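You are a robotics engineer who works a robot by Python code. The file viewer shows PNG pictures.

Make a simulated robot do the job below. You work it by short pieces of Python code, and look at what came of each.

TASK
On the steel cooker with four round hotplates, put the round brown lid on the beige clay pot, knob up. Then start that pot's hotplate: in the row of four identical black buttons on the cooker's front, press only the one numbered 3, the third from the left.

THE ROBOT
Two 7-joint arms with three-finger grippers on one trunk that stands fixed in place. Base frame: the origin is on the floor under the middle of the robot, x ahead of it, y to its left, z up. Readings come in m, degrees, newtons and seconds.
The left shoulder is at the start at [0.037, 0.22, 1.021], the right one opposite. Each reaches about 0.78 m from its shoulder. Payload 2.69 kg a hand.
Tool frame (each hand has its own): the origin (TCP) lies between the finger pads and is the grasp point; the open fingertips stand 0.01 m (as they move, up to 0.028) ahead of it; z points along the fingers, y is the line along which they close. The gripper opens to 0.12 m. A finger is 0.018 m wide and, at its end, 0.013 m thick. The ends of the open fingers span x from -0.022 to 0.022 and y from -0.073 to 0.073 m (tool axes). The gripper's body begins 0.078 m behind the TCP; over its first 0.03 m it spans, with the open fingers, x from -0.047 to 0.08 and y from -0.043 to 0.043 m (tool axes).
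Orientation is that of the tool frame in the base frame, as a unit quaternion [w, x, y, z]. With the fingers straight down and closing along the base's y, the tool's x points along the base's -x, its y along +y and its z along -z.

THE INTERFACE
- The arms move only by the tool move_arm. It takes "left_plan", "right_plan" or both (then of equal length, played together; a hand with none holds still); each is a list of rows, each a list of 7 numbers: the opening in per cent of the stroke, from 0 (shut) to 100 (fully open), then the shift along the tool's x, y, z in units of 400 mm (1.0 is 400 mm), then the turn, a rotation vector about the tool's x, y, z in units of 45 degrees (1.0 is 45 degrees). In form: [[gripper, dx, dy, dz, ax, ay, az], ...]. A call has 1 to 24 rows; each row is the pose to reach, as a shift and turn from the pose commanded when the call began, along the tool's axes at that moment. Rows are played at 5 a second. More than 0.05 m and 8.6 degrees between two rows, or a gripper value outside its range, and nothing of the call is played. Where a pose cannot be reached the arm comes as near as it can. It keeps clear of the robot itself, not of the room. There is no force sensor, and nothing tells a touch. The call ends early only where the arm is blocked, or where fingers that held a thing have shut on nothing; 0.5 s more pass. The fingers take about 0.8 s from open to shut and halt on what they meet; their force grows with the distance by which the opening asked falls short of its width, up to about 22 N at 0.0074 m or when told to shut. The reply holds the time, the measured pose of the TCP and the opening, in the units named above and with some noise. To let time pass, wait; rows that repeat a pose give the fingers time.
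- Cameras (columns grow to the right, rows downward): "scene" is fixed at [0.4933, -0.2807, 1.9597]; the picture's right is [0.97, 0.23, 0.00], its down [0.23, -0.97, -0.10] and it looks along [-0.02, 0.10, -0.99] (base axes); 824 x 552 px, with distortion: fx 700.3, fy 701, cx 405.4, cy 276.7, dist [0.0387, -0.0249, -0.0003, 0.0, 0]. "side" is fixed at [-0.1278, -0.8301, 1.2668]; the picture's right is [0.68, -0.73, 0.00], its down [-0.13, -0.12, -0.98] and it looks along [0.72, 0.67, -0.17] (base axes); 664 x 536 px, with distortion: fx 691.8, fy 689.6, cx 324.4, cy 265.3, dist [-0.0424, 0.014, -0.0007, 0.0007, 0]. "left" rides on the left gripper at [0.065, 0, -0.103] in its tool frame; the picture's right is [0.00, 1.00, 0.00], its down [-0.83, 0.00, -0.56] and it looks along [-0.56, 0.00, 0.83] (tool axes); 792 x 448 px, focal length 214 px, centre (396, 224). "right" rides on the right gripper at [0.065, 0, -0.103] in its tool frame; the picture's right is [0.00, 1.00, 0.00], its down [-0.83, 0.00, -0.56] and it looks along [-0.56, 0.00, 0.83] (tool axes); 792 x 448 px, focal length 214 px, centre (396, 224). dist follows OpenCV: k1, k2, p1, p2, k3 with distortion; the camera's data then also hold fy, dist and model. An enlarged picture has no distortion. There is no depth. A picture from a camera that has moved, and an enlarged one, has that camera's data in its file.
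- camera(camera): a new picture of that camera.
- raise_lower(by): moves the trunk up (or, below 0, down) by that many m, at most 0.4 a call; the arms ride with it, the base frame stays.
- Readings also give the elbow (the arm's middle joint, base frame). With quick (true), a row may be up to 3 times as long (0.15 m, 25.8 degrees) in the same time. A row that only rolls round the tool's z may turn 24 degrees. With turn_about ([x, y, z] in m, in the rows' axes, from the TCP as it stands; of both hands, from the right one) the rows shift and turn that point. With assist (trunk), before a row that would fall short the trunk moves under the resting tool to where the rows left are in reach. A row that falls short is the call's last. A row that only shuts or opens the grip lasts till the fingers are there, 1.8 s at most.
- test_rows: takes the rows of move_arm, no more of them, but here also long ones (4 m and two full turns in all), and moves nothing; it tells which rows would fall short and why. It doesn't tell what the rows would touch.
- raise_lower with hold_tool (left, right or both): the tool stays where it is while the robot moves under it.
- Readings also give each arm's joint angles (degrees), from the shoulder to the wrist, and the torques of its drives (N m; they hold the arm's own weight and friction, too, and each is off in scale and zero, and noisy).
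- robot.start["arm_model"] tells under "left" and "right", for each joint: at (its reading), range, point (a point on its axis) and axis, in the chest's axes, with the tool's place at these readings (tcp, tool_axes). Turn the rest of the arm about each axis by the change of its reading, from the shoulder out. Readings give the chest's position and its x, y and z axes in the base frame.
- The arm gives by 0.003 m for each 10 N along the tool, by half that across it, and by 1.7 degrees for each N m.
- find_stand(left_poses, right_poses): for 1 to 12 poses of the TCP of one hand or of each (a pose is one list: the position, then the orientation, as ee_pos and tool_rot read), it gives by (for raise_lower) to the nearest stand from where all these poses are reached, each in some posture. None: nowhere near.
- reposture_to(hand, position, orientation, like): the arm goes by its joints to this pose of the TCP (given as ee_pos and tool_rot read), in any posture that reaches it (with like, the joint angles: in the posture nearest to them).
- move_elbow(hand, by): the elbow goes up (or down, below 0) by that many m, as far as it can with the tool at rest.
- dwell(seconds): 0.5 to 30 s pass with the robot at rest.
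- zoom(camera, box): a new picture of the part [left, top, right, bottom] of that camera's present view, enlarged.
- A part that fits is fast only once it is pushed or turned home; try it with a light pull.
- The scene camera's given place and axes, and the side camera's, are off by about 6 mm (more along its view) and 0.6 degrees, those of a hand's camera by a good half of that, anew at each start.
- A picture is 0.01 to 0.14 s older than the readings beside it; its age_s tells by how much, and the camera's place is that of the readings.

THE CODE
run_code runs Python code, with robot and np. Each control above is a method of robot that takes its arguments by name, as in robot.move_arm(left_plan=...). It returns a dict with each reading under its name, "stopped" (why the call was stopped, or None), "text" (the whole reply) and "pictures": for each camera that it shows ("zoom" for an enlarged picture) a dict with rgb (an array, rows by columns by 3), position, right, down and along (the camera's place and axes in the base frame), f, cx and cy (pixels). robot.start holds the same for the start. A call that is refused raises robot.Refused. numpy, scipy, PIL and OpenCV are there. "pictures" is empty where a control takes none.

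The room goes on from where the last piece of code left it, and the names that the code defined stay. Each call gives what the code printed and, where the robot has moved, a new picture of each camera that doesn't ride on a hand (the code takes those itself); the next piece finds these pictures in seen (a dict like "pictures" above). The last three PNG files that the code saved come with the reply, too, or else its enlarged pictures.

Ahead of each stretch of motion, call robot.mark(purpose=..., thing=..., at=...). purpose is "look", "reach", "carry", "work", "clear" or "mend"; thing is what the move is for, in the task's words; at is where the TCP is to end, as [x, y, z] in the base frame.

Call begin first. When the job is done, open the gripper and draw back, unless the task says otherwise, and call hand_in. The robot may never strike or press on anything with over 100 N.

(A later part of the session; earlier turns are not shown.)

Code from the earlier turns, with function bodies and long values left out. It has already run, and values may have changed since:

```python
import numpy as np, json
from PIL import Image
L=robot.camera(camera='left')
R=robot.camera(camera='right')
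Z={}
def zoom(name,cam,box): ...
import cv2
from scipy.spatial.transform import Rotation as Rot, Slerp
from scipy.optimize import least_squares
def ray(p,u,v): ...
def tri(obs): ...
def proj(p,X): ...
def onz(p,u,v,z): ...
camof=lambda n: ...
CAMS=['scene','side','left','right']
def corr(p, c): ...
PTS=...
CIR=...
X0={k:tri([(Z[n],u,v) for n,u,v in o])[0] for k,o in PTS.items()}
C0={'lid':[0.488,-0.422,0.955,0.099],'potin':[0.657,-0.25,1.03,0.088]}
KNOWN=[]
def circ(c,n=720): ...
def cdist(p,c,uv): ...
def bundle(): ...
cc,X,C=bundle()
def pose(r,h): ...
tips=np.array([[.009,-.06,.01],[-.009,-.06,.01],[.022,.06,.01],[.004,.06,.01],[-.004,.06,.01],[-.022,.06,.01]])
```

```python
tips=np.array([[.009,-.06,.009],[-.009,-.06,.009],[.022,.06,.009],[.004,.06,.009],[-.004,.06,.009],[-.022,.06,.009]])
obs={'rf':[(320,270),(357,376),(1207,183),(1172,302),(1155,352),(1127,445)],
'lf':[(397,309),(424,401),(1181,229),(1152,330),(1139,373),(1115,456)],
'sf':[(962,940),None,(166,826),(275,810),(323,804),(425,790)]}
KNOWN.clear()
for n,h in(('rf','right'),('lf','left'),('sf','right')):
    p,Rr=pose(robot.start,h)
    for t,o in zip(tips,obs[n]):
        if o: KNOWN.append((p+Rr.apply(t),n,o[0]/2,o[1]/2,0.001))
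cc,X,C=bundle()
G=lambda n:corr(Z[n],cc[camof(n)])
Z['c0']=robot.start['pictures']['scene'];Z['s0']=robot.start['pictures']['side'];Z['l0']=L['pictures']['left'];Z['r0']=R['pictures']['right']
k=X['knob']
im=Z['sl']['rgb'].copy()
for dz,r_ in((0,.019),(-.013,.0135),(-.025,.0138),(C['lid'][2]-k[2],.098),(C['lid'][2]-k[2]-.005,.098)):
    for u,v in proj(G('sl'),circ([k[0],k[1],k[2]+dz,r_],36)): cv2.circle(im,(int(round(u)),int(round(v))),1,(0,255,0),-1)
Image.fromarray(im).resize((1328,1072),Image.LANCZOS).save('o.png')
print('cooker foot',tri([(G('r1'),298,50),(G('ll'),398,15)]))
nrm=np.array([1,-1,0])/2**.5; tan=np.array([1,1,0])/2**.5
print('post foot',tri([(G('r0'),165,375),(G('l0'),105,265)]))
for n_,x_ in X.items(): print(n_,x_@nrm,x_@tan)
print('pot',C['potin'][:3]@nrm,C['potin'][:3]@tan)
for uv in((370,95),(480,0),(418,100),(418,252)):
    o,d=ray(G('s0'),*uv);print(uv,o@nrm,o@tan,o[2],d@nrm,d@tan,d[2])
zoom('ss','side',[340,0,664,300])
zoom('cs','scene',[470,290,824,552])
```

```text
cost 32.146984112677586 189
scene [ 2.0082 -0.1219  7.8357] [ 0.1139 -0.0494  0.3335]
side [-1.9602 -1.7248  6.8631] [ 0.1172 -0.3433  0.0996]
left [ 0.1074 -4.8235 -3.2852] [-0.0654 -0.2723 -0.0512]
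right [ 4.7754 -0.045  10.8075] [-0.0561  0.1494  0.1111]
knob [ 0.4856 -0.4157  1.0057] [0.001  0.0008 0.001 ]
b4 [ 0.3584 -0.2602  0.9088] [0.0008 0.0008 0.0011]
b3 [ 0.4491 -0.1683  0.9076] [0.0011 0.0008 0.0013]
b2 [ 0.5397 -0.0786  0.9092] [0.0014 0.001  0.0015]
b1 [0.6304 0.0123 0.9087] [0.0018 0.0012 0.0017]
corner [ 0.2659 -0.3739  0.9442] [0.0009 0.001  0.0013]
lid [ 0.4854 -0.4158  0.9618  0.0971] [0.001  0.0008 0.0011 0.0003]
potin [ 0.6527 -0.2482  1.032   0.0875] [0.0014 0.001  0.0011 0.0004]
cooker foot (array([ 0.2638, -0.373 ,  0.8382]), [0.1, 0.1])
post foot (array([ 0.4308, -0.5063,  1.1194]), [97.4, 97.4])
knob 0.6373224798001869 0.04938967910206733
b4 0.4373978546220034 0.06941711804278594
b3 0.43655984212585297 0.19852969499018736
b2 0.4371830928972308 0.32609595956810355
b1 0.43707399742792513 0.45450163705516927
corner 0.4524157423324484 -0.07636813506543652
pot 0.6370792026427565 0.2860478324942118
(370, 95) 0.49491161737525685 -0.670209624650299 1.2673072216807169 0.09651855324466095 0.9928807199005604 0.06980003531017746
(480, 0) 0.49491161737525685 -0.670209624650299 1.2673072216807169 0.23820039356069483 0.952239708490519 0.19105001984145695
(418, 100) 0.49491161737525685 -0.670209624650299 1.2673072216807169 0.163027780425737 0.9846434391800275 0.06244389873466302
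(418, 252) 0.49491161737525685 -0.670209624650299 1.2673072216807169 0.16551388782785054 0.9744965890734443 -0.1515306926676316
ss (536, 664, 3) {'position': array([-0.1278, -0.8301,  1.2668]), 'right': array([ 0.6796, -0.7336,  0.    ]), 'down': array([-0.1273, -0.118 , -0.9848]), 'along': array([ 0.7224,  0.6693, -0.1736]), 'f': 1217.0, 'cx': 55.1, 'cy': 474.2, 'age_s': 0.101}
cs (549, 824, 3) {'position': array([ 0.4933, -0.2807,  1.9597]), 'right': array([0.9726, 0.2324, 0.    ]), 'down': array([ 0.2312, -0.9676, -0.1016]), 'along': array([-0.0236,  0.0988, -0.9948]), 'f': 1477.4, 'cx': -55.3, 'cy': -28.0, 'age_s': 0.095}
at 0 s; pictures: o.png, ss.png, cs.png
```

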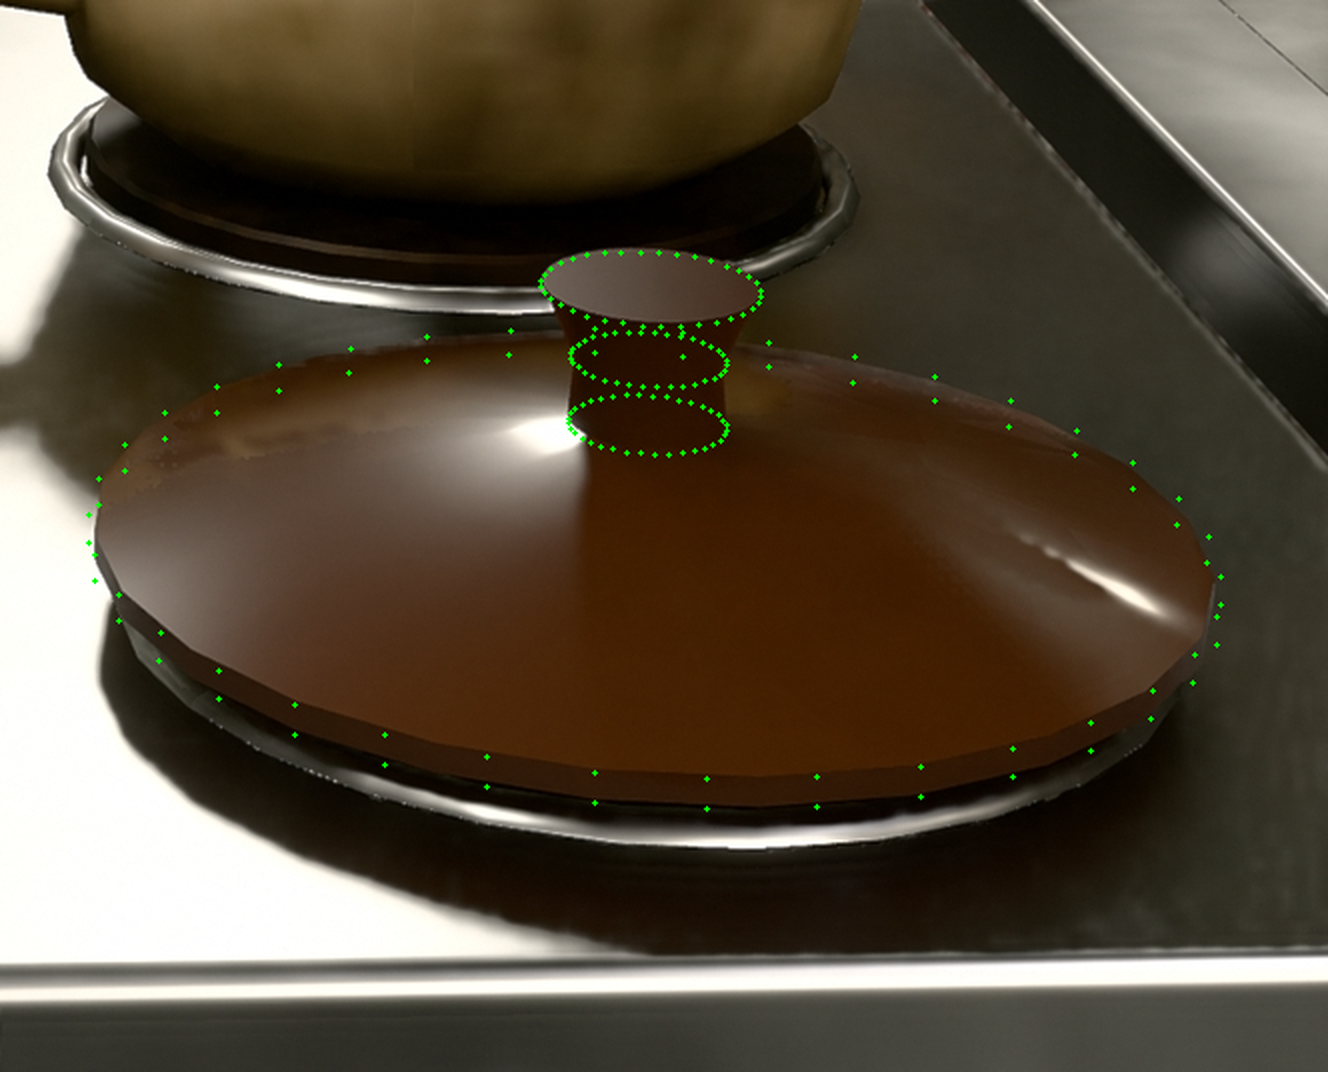

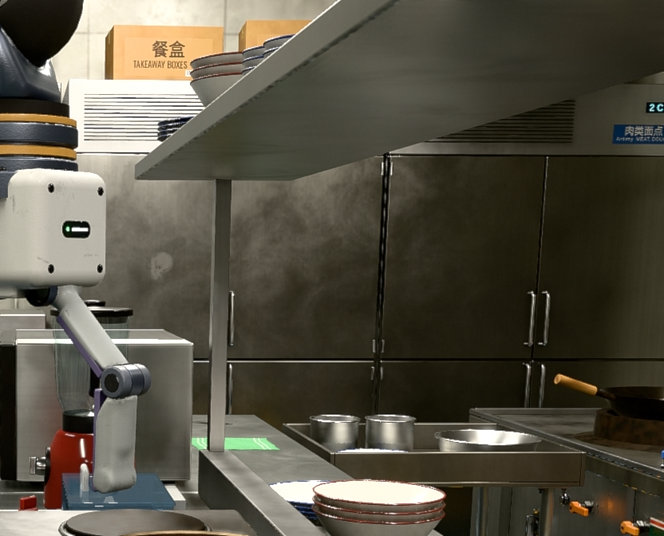

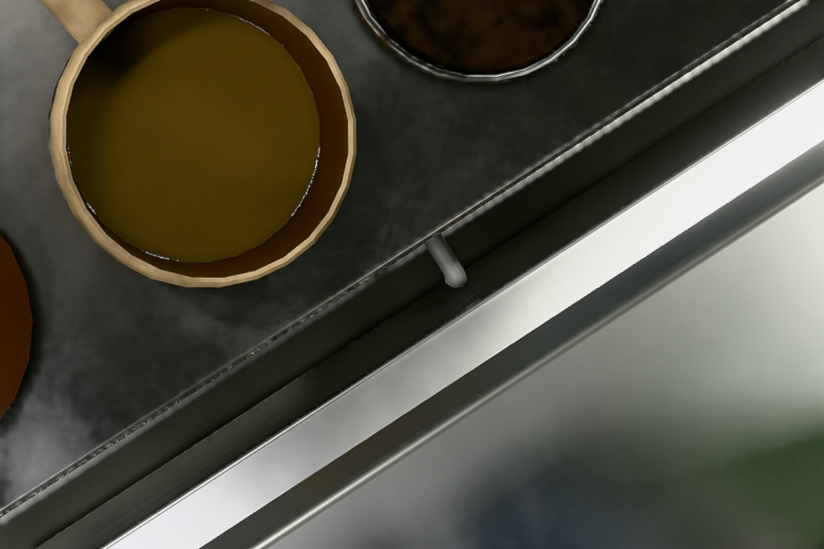

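```python
def nz(p,u,v):
    o,d=ray(p,u,v);return np.array([o@nrm,o[2]]),np.array([d@nrm,d[2]])
def inter(a,b):
    t=np.linalg.solve(np.c_[a[1],-b[1]],b[0]-a[0]);return a[0]+t[0]*a[1]
print('shelf top edge',inter(nz(G('ss'),337,0),nz(G('cs'),500,383)))
print('shelf low edge',inter(nz(G('ss'),397,0),nz(G('cs'),500,332)))
print('counter edge n',onz(G('cb'),420,172,0.838)@nrm)
print('handle end',tri([(G('cp'),166,50),(G('sp'),51,220)]))
def quat(Rr):
    q=Rr.as_quat();return [float(q[3]),float(q[0]),float(q[1]),float(q[2])]
Rdown=Rot.from_quat([0,1,0,0])
def Ryaw(deg): return Rot.from_euler('z',deg,degrees=True)*Rdown
def rows_from(p0,R0,poses):
    out=[]
    for g,p,Rr in poses:
        d=R0.inv().apply(np.array(p)-p0)/0.4
        a=np.degrees((R0.inv()*Rr).as_rotvec())/45
        out.append([float(g)]+[float(x) for x in d]+[float(x) for x in a])
    return out
pR,RR=pose(robot.start,'right');pL,RL=pose(robot.start,'left')
for yaw in (-45,-20,0,20,45,90):
    ps=[(55,[.4855,-.4157,1.06],Ryaw(yaw)),(55,[.4855,-.4157,1.008],Ryaw(yaw)),(55,[.4855,-.4157,1.12],Ryaw(yaw)),(55,[.6527,-.2482,1.12],Ryaw(yaw)),(55,[.6527,-.2482,1.083],Ryaw(yaw)),(55,[.6527,-.2482,1.15],Ryaw(yaw))]
    print(yaw,robot.test_rows(right_plan=rows_from(pR,RR,ps))['text'])
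```

```text
shelf top edge [0.7183 1.4448]
shelf low edge [0.7139 1.4141]
counter edge n 0.3864973152314086
handle end (array([ 0.512 , -0.1565,  1.0246]), [0.0, 0.0])
-45 right hand would fall short: row 3, 4, 5, 6 (row 3: joint 6 at its end (1 is at the shoulder); short by 0.036 m and 0.0 degrees; no clear posture reaches the last pose from here; with assist the robot looks for a place from which the rows are in reach)
-20 right hand would fall short: row 3, 4, 5, 6 (row 3: joint 6 at its end (1 is at the shoulder); short by 0.038 m and 0.0 degrees; no clear posture reaches the last pose from here; with assist the robot looks for a place from which the rows are in reach)
0 right hand would fall short: row 3, 4, 5, 6 (row 3: joint 6 at its end (1 is at the shoulder); short by 0.038 m and 0.0 degrees; no clear posture reaches the last pose from here; with assist the robot looks for a place from which the rows are in reach)
20 right hand would fall short: row 3, 4, 5, 6 (row 3: joint 6 at its end (1 is at the shoulder); short by 0.038 m and 0.0 degrees; no clear posture reaches the last pose from here; with assist the robot looks for a place from which the rows are in reach)
45 right hand would fall short: row 3, 4, 5, 6 (row 3: joint 6 at its end (1 is at the shoulder); short by 0.036 m and 0.0 degrees; no clear posture reaches the last pose from here; with assist the robot looks for a place from which the rows are in reach)
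90 right hand would fall short: row 3, 4, 5, 6 (row 3: joint 6 at its end (1 is at the shoulder); short by 0.041 m and 0.0 degrees; no clear posture reaches the last pose from here; with assist the robot looks for a place from which the rows are in reach)
at 0 s; pictures: scene, side
```

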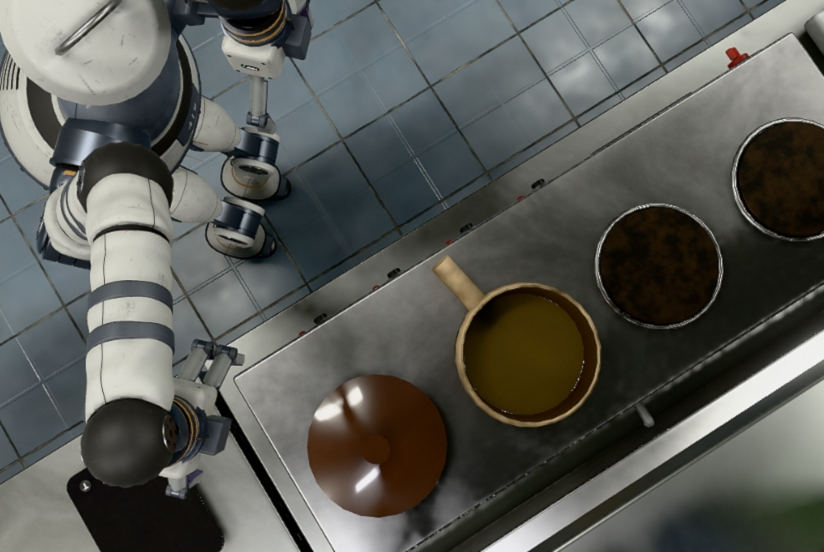

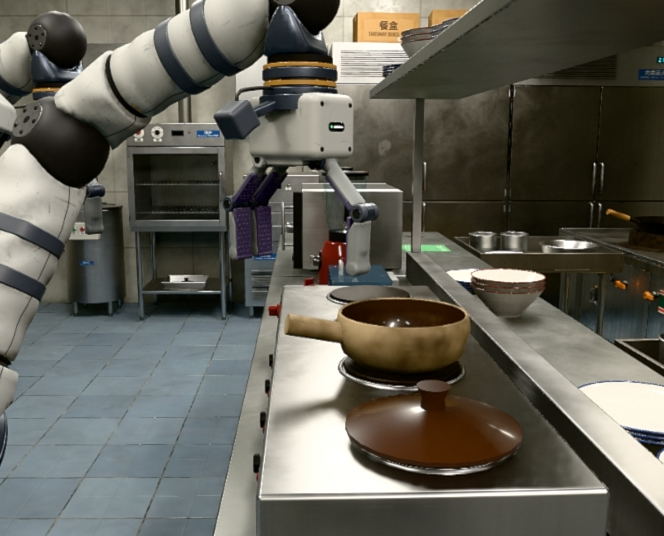

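```python
def Rt(yaw,tilt): return Rot.from_euler('z',yaw,degrees=True)*Rot.from_euler('y',-tilt,degrees=True)*Rdown
K=X['knob'].copy();P=C['potin'][:3].copy()
for tilt in (30,34,38,42):
    Rg=Rt(-5,tilt);zt=Rg.apply([0,0,1])
    g=K-0.016*zt; e=P+[0,0,0.049]-0.016*zt
    ps=[(55,g-0.04*zt,Rg),(55,g,Rg),(55,g+[0,0,0.10],Rg),(55,(g+e)/2+[0,0,0.07],Rg),(55,e+[0,0,0.03],Rg),(55,e,Rg),(55,e-0.08*zt,Rg)]
    print(tilt,zt,robot.test_rows(right_plan=rows_from(pR,RR,ps))['text'])
B=X['b3'].copy();B[2]=0.9085
for tilt in (60,70,80,90):
    Rb=Rt(-45,tilt);zt=Rb.apply([0,0,1]);t=B-0.027*zt
    S=Slerp([0,1],Rot.concatenate([RL,Rb]))
    ps=[(0,pL+(t-0.04*nrm-pL)*s,S(s)) for s in np.linspace(0,1,16)[1:]]+[(0,t,Rb),(0,t+0.008*nrm,Rb)]
    print(tilt,robot.test_rows(left_plan=rows_from(pL,RL,ps))['text'])
```

```text
30 [ 0.4981 -0.0436 -0.866 ] right hand would fall short: row 5, 7 (row 5: the arm is stretched; short by 0.027 m and 0.0 degrees; no clear posture reaches the last pose from here; it does with the tool turned by [-1.0, -15.0, 0.0] degrees about the base axes; with assist the robot looks for a place from which the rows are in reach)
34 [ 0.5571 -0.0487 -0.829 ] every row is in reach
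38 [ 0.6133 -0.0537 -0.788 ] every row is in reach
42 [ 0.6666 -0.0583 -0.7431] right hand would fall short: row 6 (row 6: the arm would meet the robot's body; short by 0.016 m and 0.0 degrees; another posture of the arm reaches the last pose; with assist the robot looks for a place from which the rows are in reach)
60 every row is in reach
70 every row is in reach
80 left hand would fall short: row 14, 15, 16, 17 (row 14: joint 5 at its end (1 is at the shoulder); short by 0.011 m and 3.0 degrees; another posture of the arm reaches the last pose; with assist the robot looks for a place from which the rows are in reach)
90 left hand would fall short: row 13, 14, 15, 16, 17 (row 13: joint 5 at its end (1 is at the shoulder); short by 0.014 m and 5.0 degrees; another posture of the arm reaches the last pose; with assist the robot looks for a place from which the rows are in reach)
at 0 s; pictures: scene, side
```

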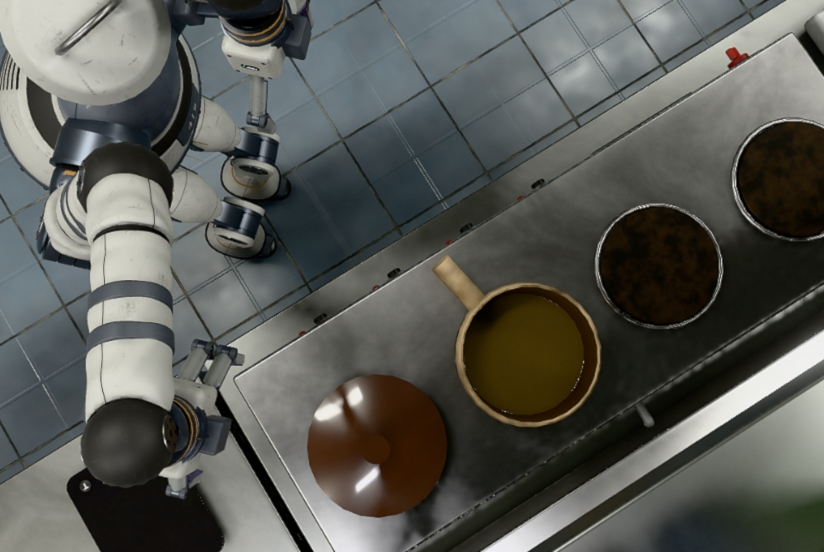

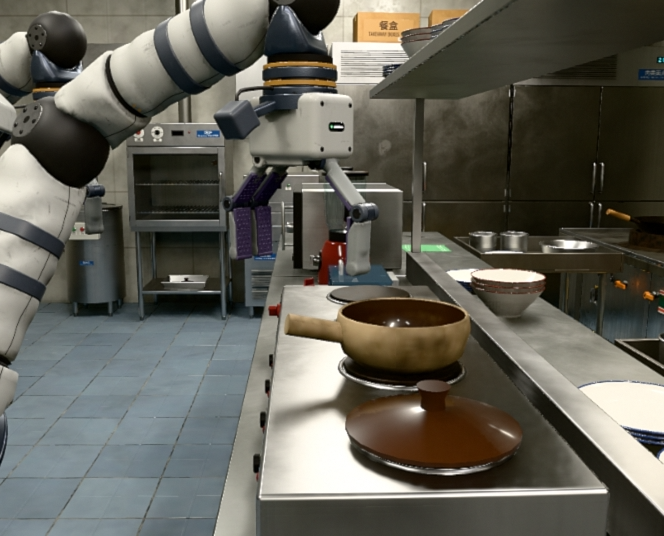

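```python
sm=lambda s:s*s*(3-2*s)
def bez(pts,s):
    pts=[np.array(p,float) for p in pts]
    while len(pts)>1: pts=[a+(b-a)*s for a,b in zip(pts,pts[1:])]
    return pts[0]
for yaw in (-15,-5,5,12):
  for tilt in (35,37,39):
    Rg=Rt(yaw,tilt);zt=Rg.apply([0,0,1])
    g=K-0.016*zt; e=P+[0,0,0.049]-0.016*zt;pre=g-0.035*zt
    S=Slerp([0,1],Rot.concatenate([RR,Rg]))
    ps=[(55,bez([pR,pre-0.08*zt,pre],sm(s)),S(sm(s))) for s in np.linspace(0,1,9)[1:]]+[(55,g,Rg)]
    ps+=[(55,bez([g,g+[0,0,.14],g+[0,0,.12],e+[0,0,.025]],s),Rg) for s in np.linspace(0,1,11)[1:]]
    ps+=[(55,e,Rg),(55,e-0.03*zt,Rg),(55,e-0.06*zt,Rg),(55,e+[-.16,-.06,.08],Rg)]
    print(yaw,tilt,robot.test_rows(right_plan=rows_from(pR,RR,ps))['text'])
```

```text
-15 35 right hand would fall short: row 23 (row 23: the arm would meet the other arm; short by 0.136 m and 0.0 degrees; another posture of the arm reaches the last pose; with assist the robot looks for a place from which the rows are in reach)
-15 37 right hand would fall short: row 22 (row 22: the arm would meet the robot's body; short by 0.031 m and 0.0 degrees; another posture of the arm reaches the last pose; with assist the robot looks for a place from which the rows are in reach)
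-15 39 right hand would fall short: row 6, 7, 8, 20 (row 6: the arm would meet the robot's body; short by 0.008 m and 2.0 degrees; another posture of the arm reaches the last pose; with assist the robot looks for a place from which the rows are in reach)
-5 35 right hand would fall short: row 23 (row 23: the arm would meet the robot's body; short by 0.071 m and 0.0 degrees; another posture of the arm reaches the last pose; with assist the robot looks for a place from which the rows are in reach)
-5 37 right hand would fall short: row 23 (row 23: the arm would meet the robot's body; short by 0.139 m and 0.0 degrees; another posture of the arm reaches the last pose; with assist the robot looks for a place from which the rows are in reach)
-5 39 right hand would fall short: row 20 (row 20: the arm would meet the robot's body; short by 0.008 m and 0.0 degrees; another posture of the arm reaches the last pose; with assist the robot looks for a place from which the rows are in reach)
5 35 right hand would fall short: row 23 (row 23: the arm would meet the robot's body; short by 0.02 m and 0.0 degrees; another posture of the arm reaches the last pose; with assist the robot looks for a place from which the rows are in reach)
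5 37 right hand would fall short: row 23 (row 23: the arm would meet the robot's body; short by 0.045 m and 0.0 degrees; another posture of the arm reaches the last pose; with assist the robot looks for a place from which the rows are in reach)
5 39 right hand would fall short: row 23 (row 23: the arm would meet the robot's body; short by 0.067 m and 0.0 degrees; another posture of the arm reaches the last pose; with assist the robot looks for a place from which the rows are in reach)
12 35 every row is in reach
12 37 every row is in reach
12 39 every row is in reach
at 0 s; pictures: scene, side
```

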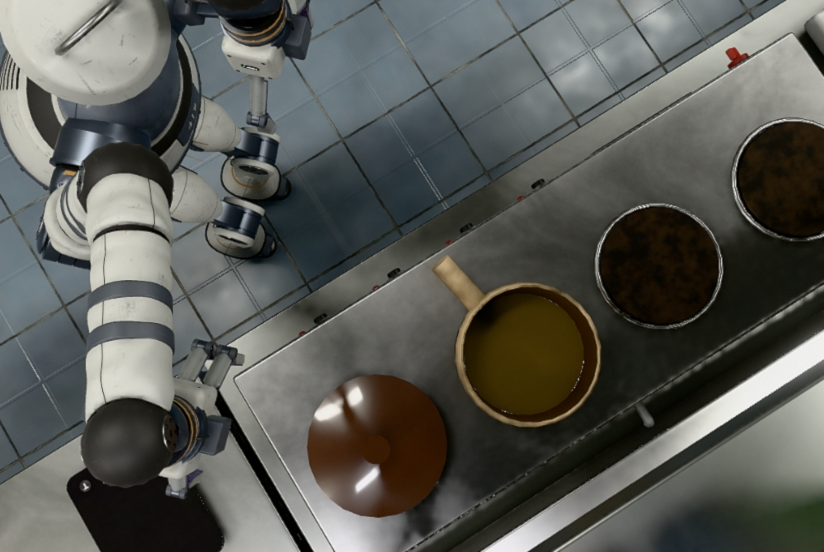

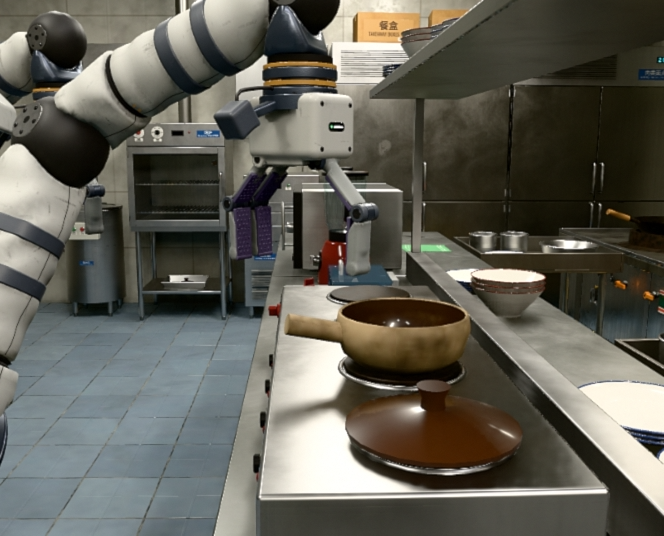

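```python
Rg=Rt(12,37);zt=Rg.apply([0,0,1])
g=K-0.016*zt;pre=g-0.03*zt
CMD={'right':(pR,RR),'left':(pL,RL)}
def go(h,ps,**kw):
    r=robot.move_arm(**{h+'_plan':rows_from(*CMD[h],ps)},**kw)
    CMD[h]=(np.array(ps[-1][1]),ps[-1][2])
    print(r['text']);print('stopped',r['stopped'])
    p,Rr=pose(r,h);print('err mm',(p-CMD[h][0])*1000,'deg',np.degrees((Rr*CMD[h][1].inv()).as_rotvec()))
    return r
S=Slerp([0,1],Rot.concatenate([RR,Rg]))
ps=[(100-45*min(1,s*1.25),bez([pR,pre-0.08*zt,pre],sm(s)),S(sm(s))) for s in np.linspace(0,1,11)[1:]]
t=robot.test_rows(right_plan=rows_from(pR,RR,ps))['text'];print(t)
if t.startswith('every'):
    robot.mark(purpose='reach',thing='round brown lid',at=[float(x) for x in g])
    r1=go('right',ps)
    zoom('r2','right',[200,90,600,380])
    zoom('s2','side',[330,290,540,490])
    zoom('c2','scene',[290,380,460,520])
```

```text
every row is in reach
clock: 2.5
left_ee_pos: [0.2801, 0.0003, 1.1719]
left_tool_rot: [0.0, -0.001, 1.0, 0.0]
left_gripper_width: 0.1198
left_joint angles: [169.6, 6.1, 85.3, 67.9, -33.4, -111.6, 70.9]
left_joint torques: [5.03, 2.69, 3.68, -3.97, 0.11, -0.05, -0.02]
left_elbow: [0.1852, 0.2253, 1.2719]
right_ee_pos: [0.458, -0.423, 1.0411]
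right_tool_rot: [0.316, -0.099, 0.943, 0.034]
right_gripper_width: 0.0661
right_joint angles: [160.5, -9.3, -70.5, 95.2, 78.2, -79.3, -91.4]
right_joint torques: [13.82, -2.06, -4.23, -4.74, 0.87, 0.03, 0.12]
right_elbow: [0.2294, -0.2007, 1.2358]
right joints allow a turn about the tool's z of: [260.0, -80.0]
trunk travel left (down, up): [-0.387, 0.051]
chest position: [0.018, 0.0, 1.0277]
chest axes: [[0.9395, 0.0, -0.3427], [0.0, 1.0, 0.0001], [0.3427, -0.0001, 0.9395]]
stopped None
err mm [-0.5003 -1.513  -1.2977] deg [ 0.1    -0.0416  0.0162]
r2 (448, 792, 3) {'position': array([ 0.3472, -0.4452,  1.0848]), 'right': array([-0.2117,  0.9773, -0.0017]), 'down': array([0.3203, 0.0711, 0.9446]), 'along': array([ 0.9233,  0.1994, -0.3281]), 'f': 330.1, 'cx': 389.8, 'cy': 207.0, 'age_s': 0.034}
s2 (536, 664, 3) {'position': array([-0.1278, -0.8301,  1.2668]), 'right': array([ 0.6796, -0.7336,  0.    ]), 'down': array([-0.1273, -0.118 , -0.9848]), 'along': array([ 0.7224,  0.6693, -0.1736]), 'f': 1831.0, 'cx': 37.0, 'cy': -65.7, 'age_s': 0.072}
c2 (549, 824, 3) {'position': array([ 0.4933, -0.2807,  1.9597]), 'right': array([0.9726, 0.2324, 0.    ]), 'down': array([ 0.2312, -0.9676, -0.1016]), 'along': array([-0.0236,  0.0988, -0.9948]), 'f': 2767.6, 'cx': 531.7, 'cy': -407.4, 'age_s': 0.066}
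at 2 s; pictures: scene, side, r2.png, s2.png, c2.png
```

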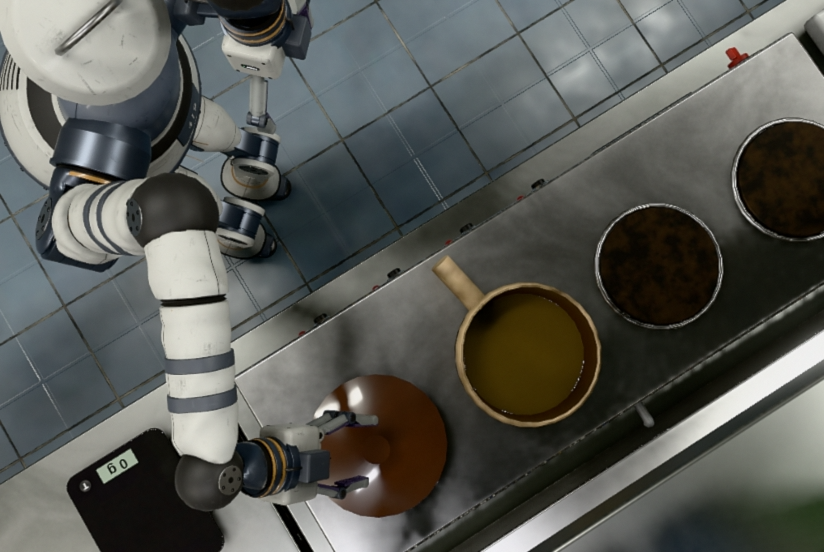

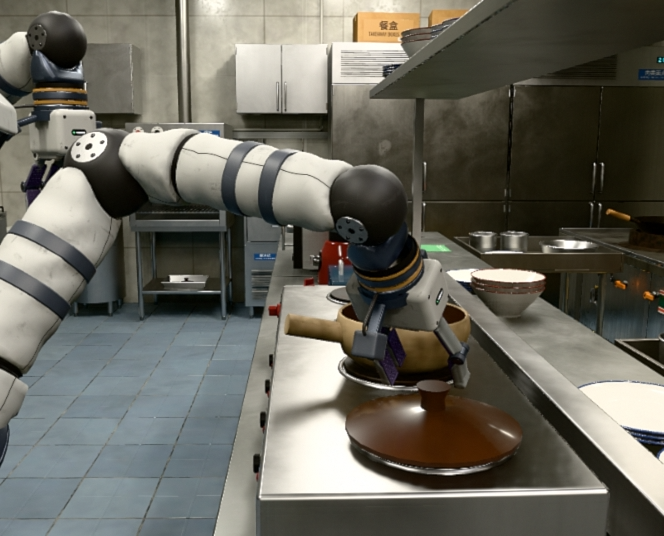

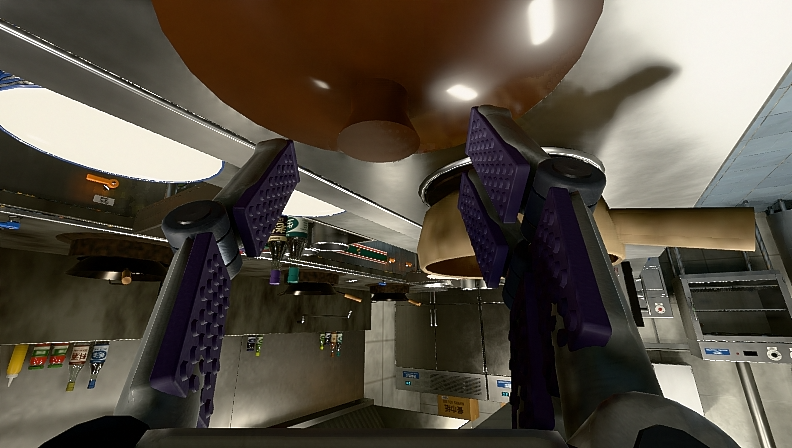

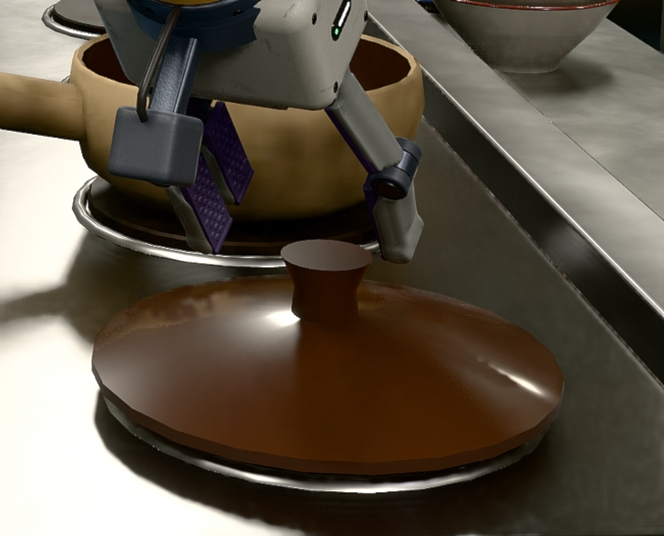

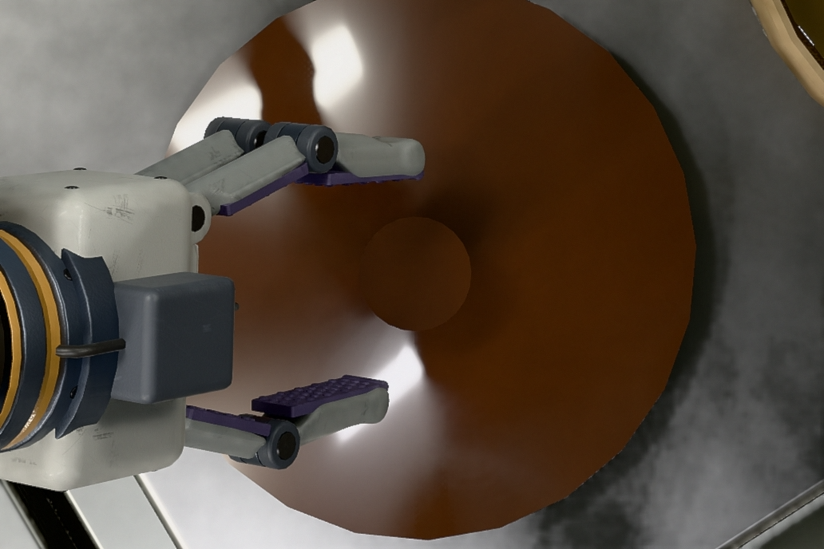

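```python
rr=robot.camera(camera='right');print({k:v for k,v in rr.items() if k!='pictures'})
p,Rr=pose(r1,'right')
print('knob pred',proj(G('r2'),K))
for nm,o in {'two low':[('r2',472,108),('s2',220,252)],'two up':[('r2',459,203),('s2',253,176),('c2',423,180)],'single up':[('r2',299,177),('c2',387,380)],'single low':[('r2',293,141),('c2',345,376)]}.items():
    x_,e_=tri([(G(n),u,v) for n,u,v in o]);print(nm,x_,e_,Rr.inv().apply(x_-p))
zoom('r3','right',[320,130,470,240])
print(proj(G('r3'),K))
im=Z['r3']['rgb'].copy()
for dz,r_ in((0,.019),(-.025,.0138)):
    for u,v in proj(G('r3'),circ([K[0],K[1],K[2]+dz,r_],36)): cv2.circle(im,(int(round(u)),int(round(v))),1,(0,255,0),-1)
Image.fromarray(im).save('o.png')
```

```text
{'stopped': None, 'text': 'taken', 'taken': ''}
knob pred [[377.4286 143.9211]]
two low [ 0.4457 -0.3901  1.0114] [0.9, 0.9] [0.022  0.0347 0.0207]
two up [ 0.4808 -0.3815  1.0336] [1.0, 0.4, 1.0] [-0.0201  0.0359  0.0247]
single up [ 0.4845 -0.4483  1.0256] [0.1, 0.1] [-0.0071 -0.0303  0.0248]
single low [ 0.4706 -0.4512  1.0172] [0.6, 0.6] [ 0.0092 -0.0303  0.0229]
r3 (448, 792, 3) {'position': array([ 0.3472, -0.4452,  1.0848]), 'right': array([-0.2117,  0.9773, -0.0017]), 'down': array([0.3203, 0.0711, 0.9446]), 'along': array([ 0.9233,  0.1994, -0.3281]), 'f': 870.4, 'cx': 400.1, 'cy': 382.8, 'age_s': 0.034}
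[[367.4794 216.4751]]
at 2 s; pictures: r3.png, o.png
```

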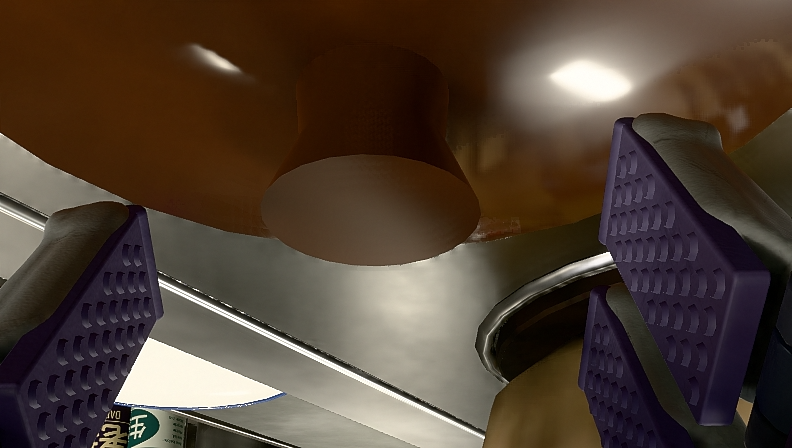

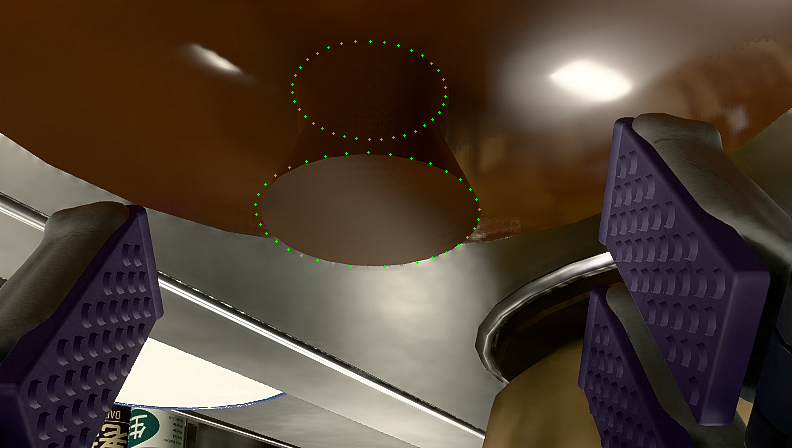

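```python
g=K-0.016*zt+np.array([0,-0.0003,0.0007])
robot.mark(purpose='reach',thing='round brown lid',at=[float(x) for x in g])
ps=[(55,pre+(g-pre)*s,Rg) for s in (0.35,0.75,1.0)]+[(40,g,Rg),(0,g,Rg)]
r2=go('right',ps)
zoom('r4','right',[300,130,490,280])
zoom('s4','side',[330,290,540,490])
zoom('c4','scene',[295,365,460,525])
```

```text
clock: 4.8
left_ee_pos: [0.28, 0.0005, 1.1718]
left_tool_rot: [0.0, 0.0, 1.0, -0.001]
left_gripper_width: 0.1198
left_joint angles: [169.4, 6.1, 85.2, 68.1, -33.5, -111.4, 70.9]
left_joint torques: [5.03, 2.94, 3.77, -4.19, 0.1, -0.04, -0.01]
left_elbow: [0.1857, 0.2221, 1.273]
right_ee_pos: [0.4762, -0.419, 1.0185]
right_tool_rot: [0.317, -0.1, 0.943, 0.034]
right_gripper_width: 0.0369
right_joint angles: [156.8, -9.4, -68.7, 94.8, 81.9, -77.2, -91.9]
right_joint torques: [13.18, -1.79, -4.22, -4.04, 0.4, 0.19, 0.15]
right_elbow: [0.2456, -0.2008, 1.2276]
right joints allow a turn about the tool's z of: [260.0, -80.0]
trunk travel left (down, up): [-0.387, 0.051]
chest position: [0.0175, 0.0004, 1.0289]
chest axes: [[0.9404, -0.0001, -0.3401], [0.0, 1.0, -0.0002], [0.3401, 0.0002, 0.9404]]
stopped None
err mm [ 0.0398 -0.9667 -0.6387] deg [ 0.0752 -0.1534  0.1204]
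r4 (448, 792, 3) {'position': array([ 0.3655, -0.4423,  1.063 ]), 'right': array([-0.215 ,  0.9766, -0.0034]), 'down': array([0.3182, 0.0733, 0.9452]), 'along': array([ 0.9233,  0.2022, -0.3266]), 'f': 638.3, 'cx': 399.0, 'cy': 280.7, 'age_s': 0.021}
s4 (536, 664, 3) {'position': array([-0.1278, -0.8301,  1.2668]), 'right': array([ 0.6796, -0.7336,  0.    ]), 'down': array([-0.1273, -0.118 , -0.9848]), 'along': array([ 0.7224,  0.6693, -0.1736]), 'f': 1831.0, 'cx': 37.0, 'cy': -65.7, 'age_s': 0.092}
c4 (549, 824, 3) {'position': array([ 0.4933, -0.2807,  1.9597]), 'right': array([0.9726, 0.2324, 0.    ]), 'down': array([ 0.2312, -0.9676, -0.1016]), 'along': array([-0.0236,  0.0988, -0.9948]), 'f': 2420.3, 'cx': 508.0, 'cy': -304.6, 'age_s': 0.086}
at 5 s; pictures: scene, side, r4.png, s4.png, c4.png
```

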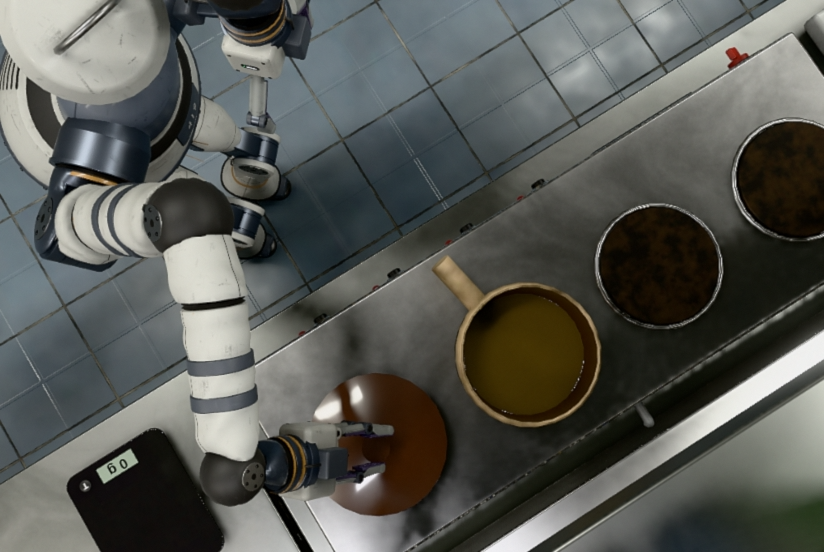

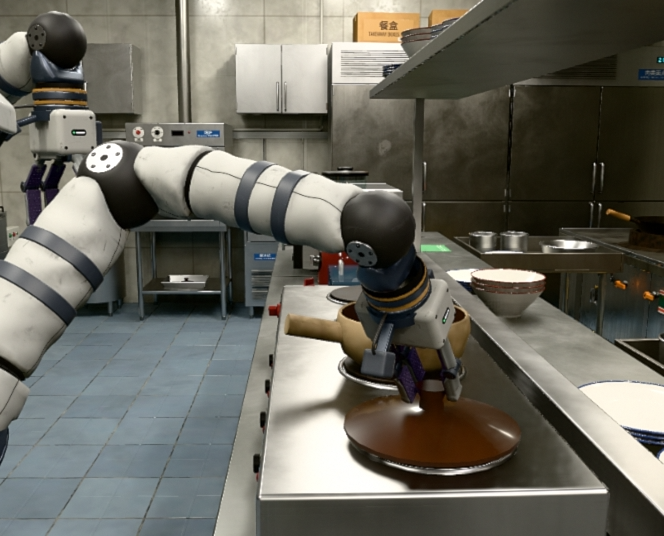

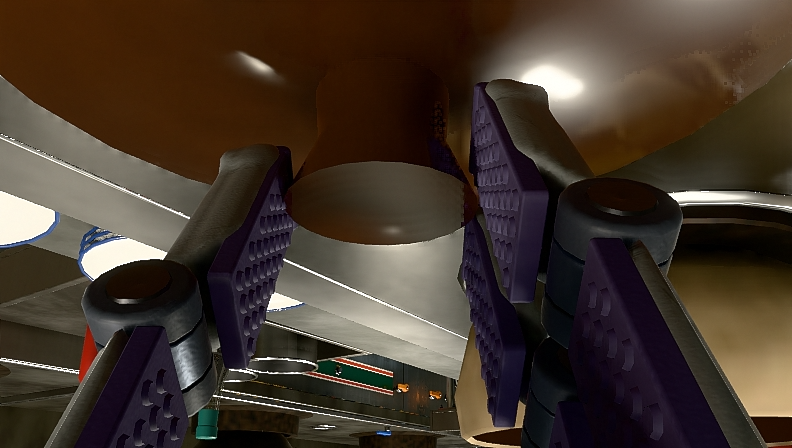

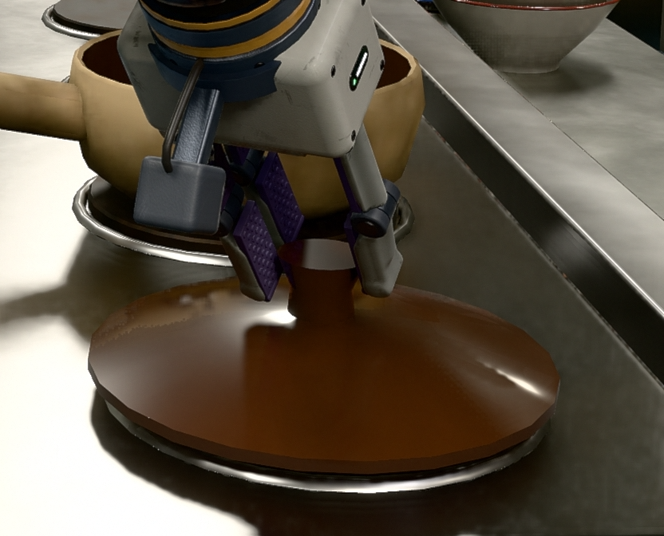

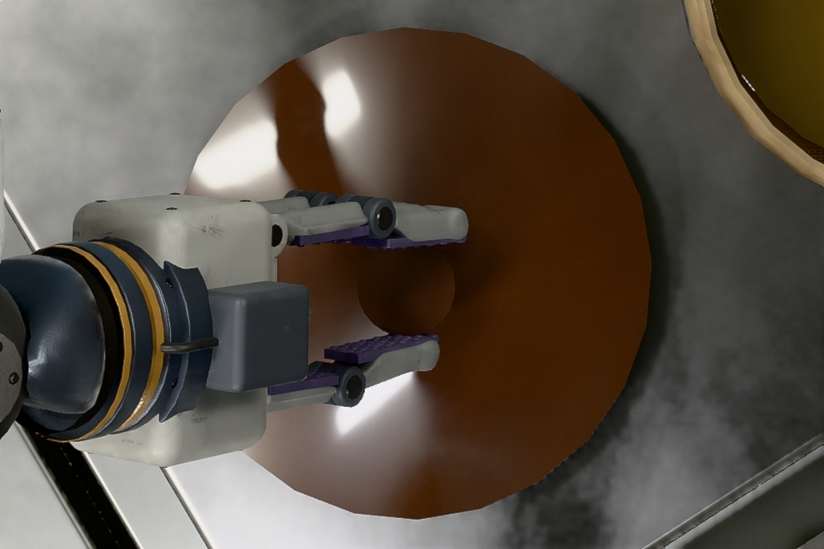

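```python
K2=onz(G('c4'),406.5,286.5,K[2]);print(K2)
e=g+(P+[0,0,0.049]-K2);print(e)
ctrl=[g,g+[0,0,.135],g+[0,0,.125],e+[0,0,.024]]
ss=np.linspace(0,1,400);PP=np.array([bez(ctrl,s) for s in ss]);al=np.r_[0,np.cumsum(np.linalg.norm(np.diff(PP,axis=0),axis=1))]
ps=[(0,bez(ctrl,np.interp(sm(s)*al[-1],al,ss)),Rg) for s in np.linspace(0,1,19)[1:]]
for _,p_,_r in ps: print(p_-g)
t=robot.test_rows(right_plan=rows_from(*CMD['right'],ps+[(0,e,Rg),(0,e-[0,0,.012],Rg)]))['text'];print(t)
if t.startswith('every'):
    robot.mark(purpose='carry',thing='round brown lid',at=[float(x) for x in e])
    r3=go('right',ps)
    zoom('r5','right',[190,20,600,280])
    zoom('s5','side',[290,230,500,400])
    zoom('c5','scene',[420,245,630,435])
```

```text
[ 0.4851 -0.4144  1.0057]
[ 0.6438 -0.2518  1.0945]
[0.     0.     0.0029]
[0.     0.     0.0113]
[0.     0.     0.0244]
[0.0003 0.0003 0.0415]
[0.0011 0.0011 0.062 ]
[0.0043 0.0042 0.0848]
[0.0144 0.0142 0.1051]
[0.0321 0.0318 0.1137]
[0.0514 0.051  0.115 ]
[0.0708 0.0702 0.1136]
[0.0896 0.0888 0.1113]
[0.1074 0.1065 0.1087]
[0.1238 0.1228 0.1062]
[0.1383 0.1371 0.1039]
[0.1504 0.1491 0.102 ]
[0.1597 0.1583 0.1006]
[0.1655 0.1641 0.0997]
[0.1676 0.1662 0.0993]
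every row is in reach
clock: 8.7
left_ee_pos: [0.2803, 0.0003, 1.1718]
left_tool_rot: [0.0, 0.0, 1.0, 0.0]
left_gripper_width: 0.1198
left_joint angles: [169.5, 6.1, 85.2, 68.0, -33.5, -111.4, 70.9]
left_joint torques: [4.87, 2.63, 3.87, -4.38, 0.09, -0.1, -0.04]
left_elbow: [0.1857, 0.2221, 1.273]
right_ee_pos: [0.6439, -0.2519, 1.1181]
right_tool_rot: [0.315, -0.1, 0.943, 0.033]
right_gripper_width: 0.0369
right_joint angles: [145.7, -8.3, -66.7, 32.6, 77.1, -80.1, -33.2]
right_joint torques: [20.6, 0.12, -3.05, -3.77, 0.71, 1.1, 0.13]
right_elbow: [0.2775, -0.202, 1.183]
right joints allow a turn about the tool's z of: [200.0, -140.0]
trunk travel left (down, up): [-0.387, 0.051]
chest position: [0.0179, 0.0001, 1.0287]
chest axes: [[0.9401, 0.0, -0.3409], [0.0, 1.0, 0.0001], [0.3409, -0.0001, 0.9401]]
stopped None
err mm [ 0.1267 -0.052  -0.3789] deg [-0.0556  0.0514  0.092 ]
r5 (448, 792, 3) {'position': array([ 0.5336, -0.2762,  1.1633]), 'right': array([-0.213,  0.977, -0.002]), 'down': array([0.322 , 0.0722, 0.944 ]), 'along': array([ 0.9224,  0.2004, -0.3301]), 'f': 368.2, 'cx': 397.7, 'cy': 351.5, 'age_s': 0.021}
s5 (536, 664, 3) {'position': array([-0.1278, -0.8301,  1.2668]), 'right': array([ 0.6796, -0.7336,  0.    ]), 'down': array([-0.1273, -0.118 , -0.9848]), 'along': array([ 0.7224,  0.6693, -0.1736]), 'f': 2167.3, 'cx': 109.9, 'cy': 110.9, 'age_s': 0.092}
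c5 (549, 824, 3) {'position': array([ 0.4933, -0.2807,  1.9597]), 'right': array([0.9726, 0.2324, 0.    ]), 'down': array([ 0.2312, -0.9676, -0.1016]), 'along': array([-0.0236,  0.0988, -0.9948]), 'f': 2029.4, 'cx': 66.6, 'cy': 91.6, 'age_s': 0.086}
at 9 s; pictures: scene, side, r5.png, s5.png, c5.png
```

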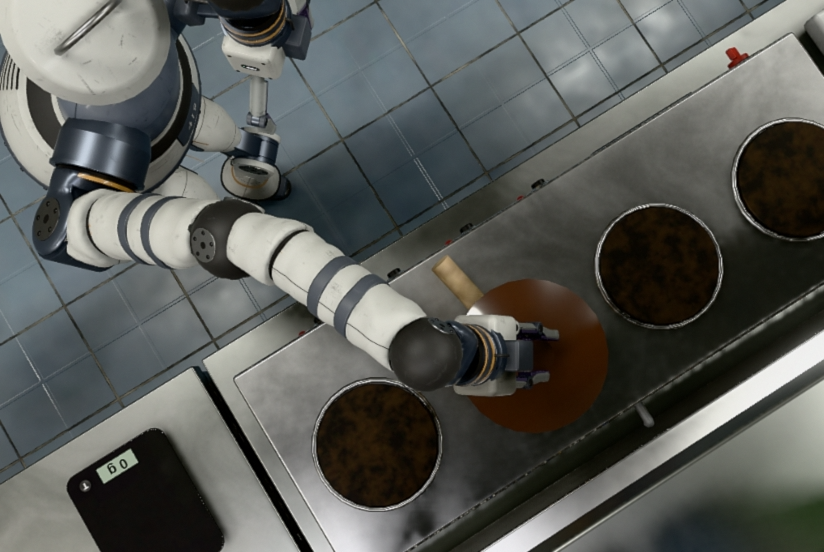

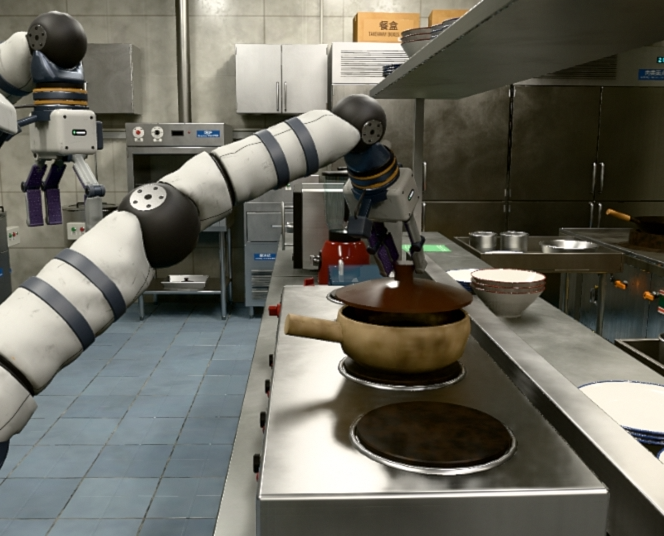

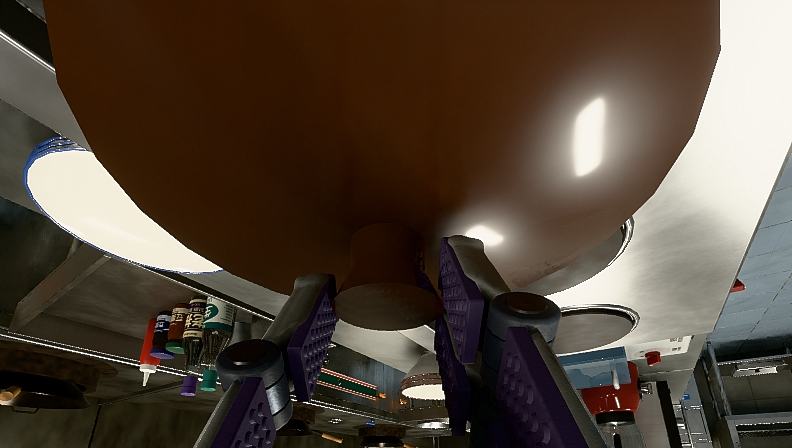

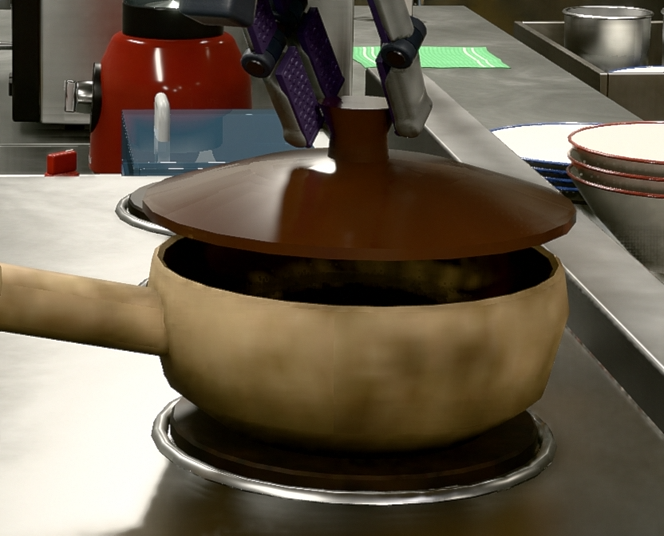

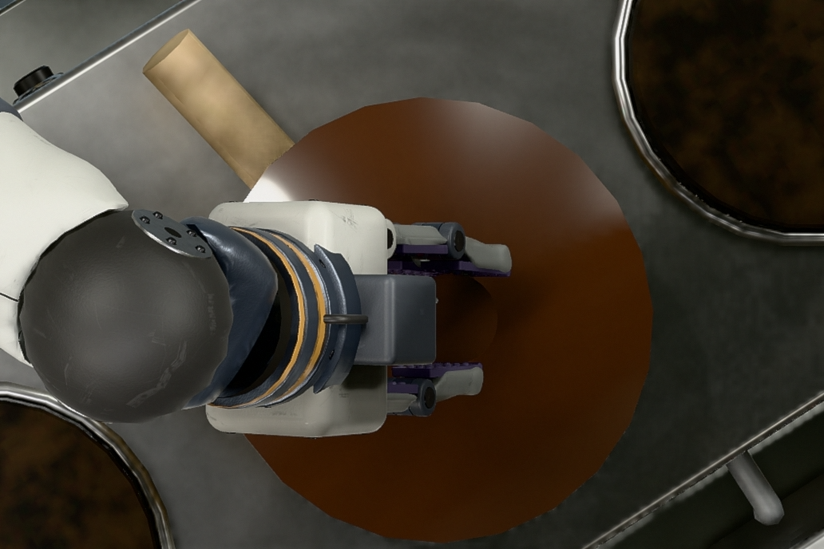

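```python
def fitc(obs,c0,r=None):
    f=lambda c:np.concatenate([cdist(G(n),np.r_[c,r] if r else c,uv) for n,uv in obs])
    s=least_squares(f,c0,x_scale=.001);return s.x,np.abs(s.fun).max()
o=[('c5',[(271,163),(314,128),(366,105),(422,97),(479,103),(533,123),(580,156),(617,203),(642,254),(653,310),(651,368),(633,423),(603,470),(560,508),(508,532),(452,542),(395,538),(340,519),(292,487),(254,445)]),
('s5',[(142,200),(576,212),(360,249),(250,240),(480,243)])]
c,err=fitc(o,[.65,-.25,1.06],.0971);print(c,err,c-P)
o=[('s5',[(158,254),(559,265),(350,305),(250,296),(470,298),(200,282),(525,285)])]
print(fitc(o+[CIR['potin'][0]],list(P),.0875))
```

```text
[ 0.6511 -0.2495  1.0597] 2.8751018140374436 [-0.0017 -0.0012  0.0277]
(array([ 0.6525, -0.2483,  1.0332]), np.float64(7.949782338681164))
at 9 s; pictures: none, as the robot has not moved
```

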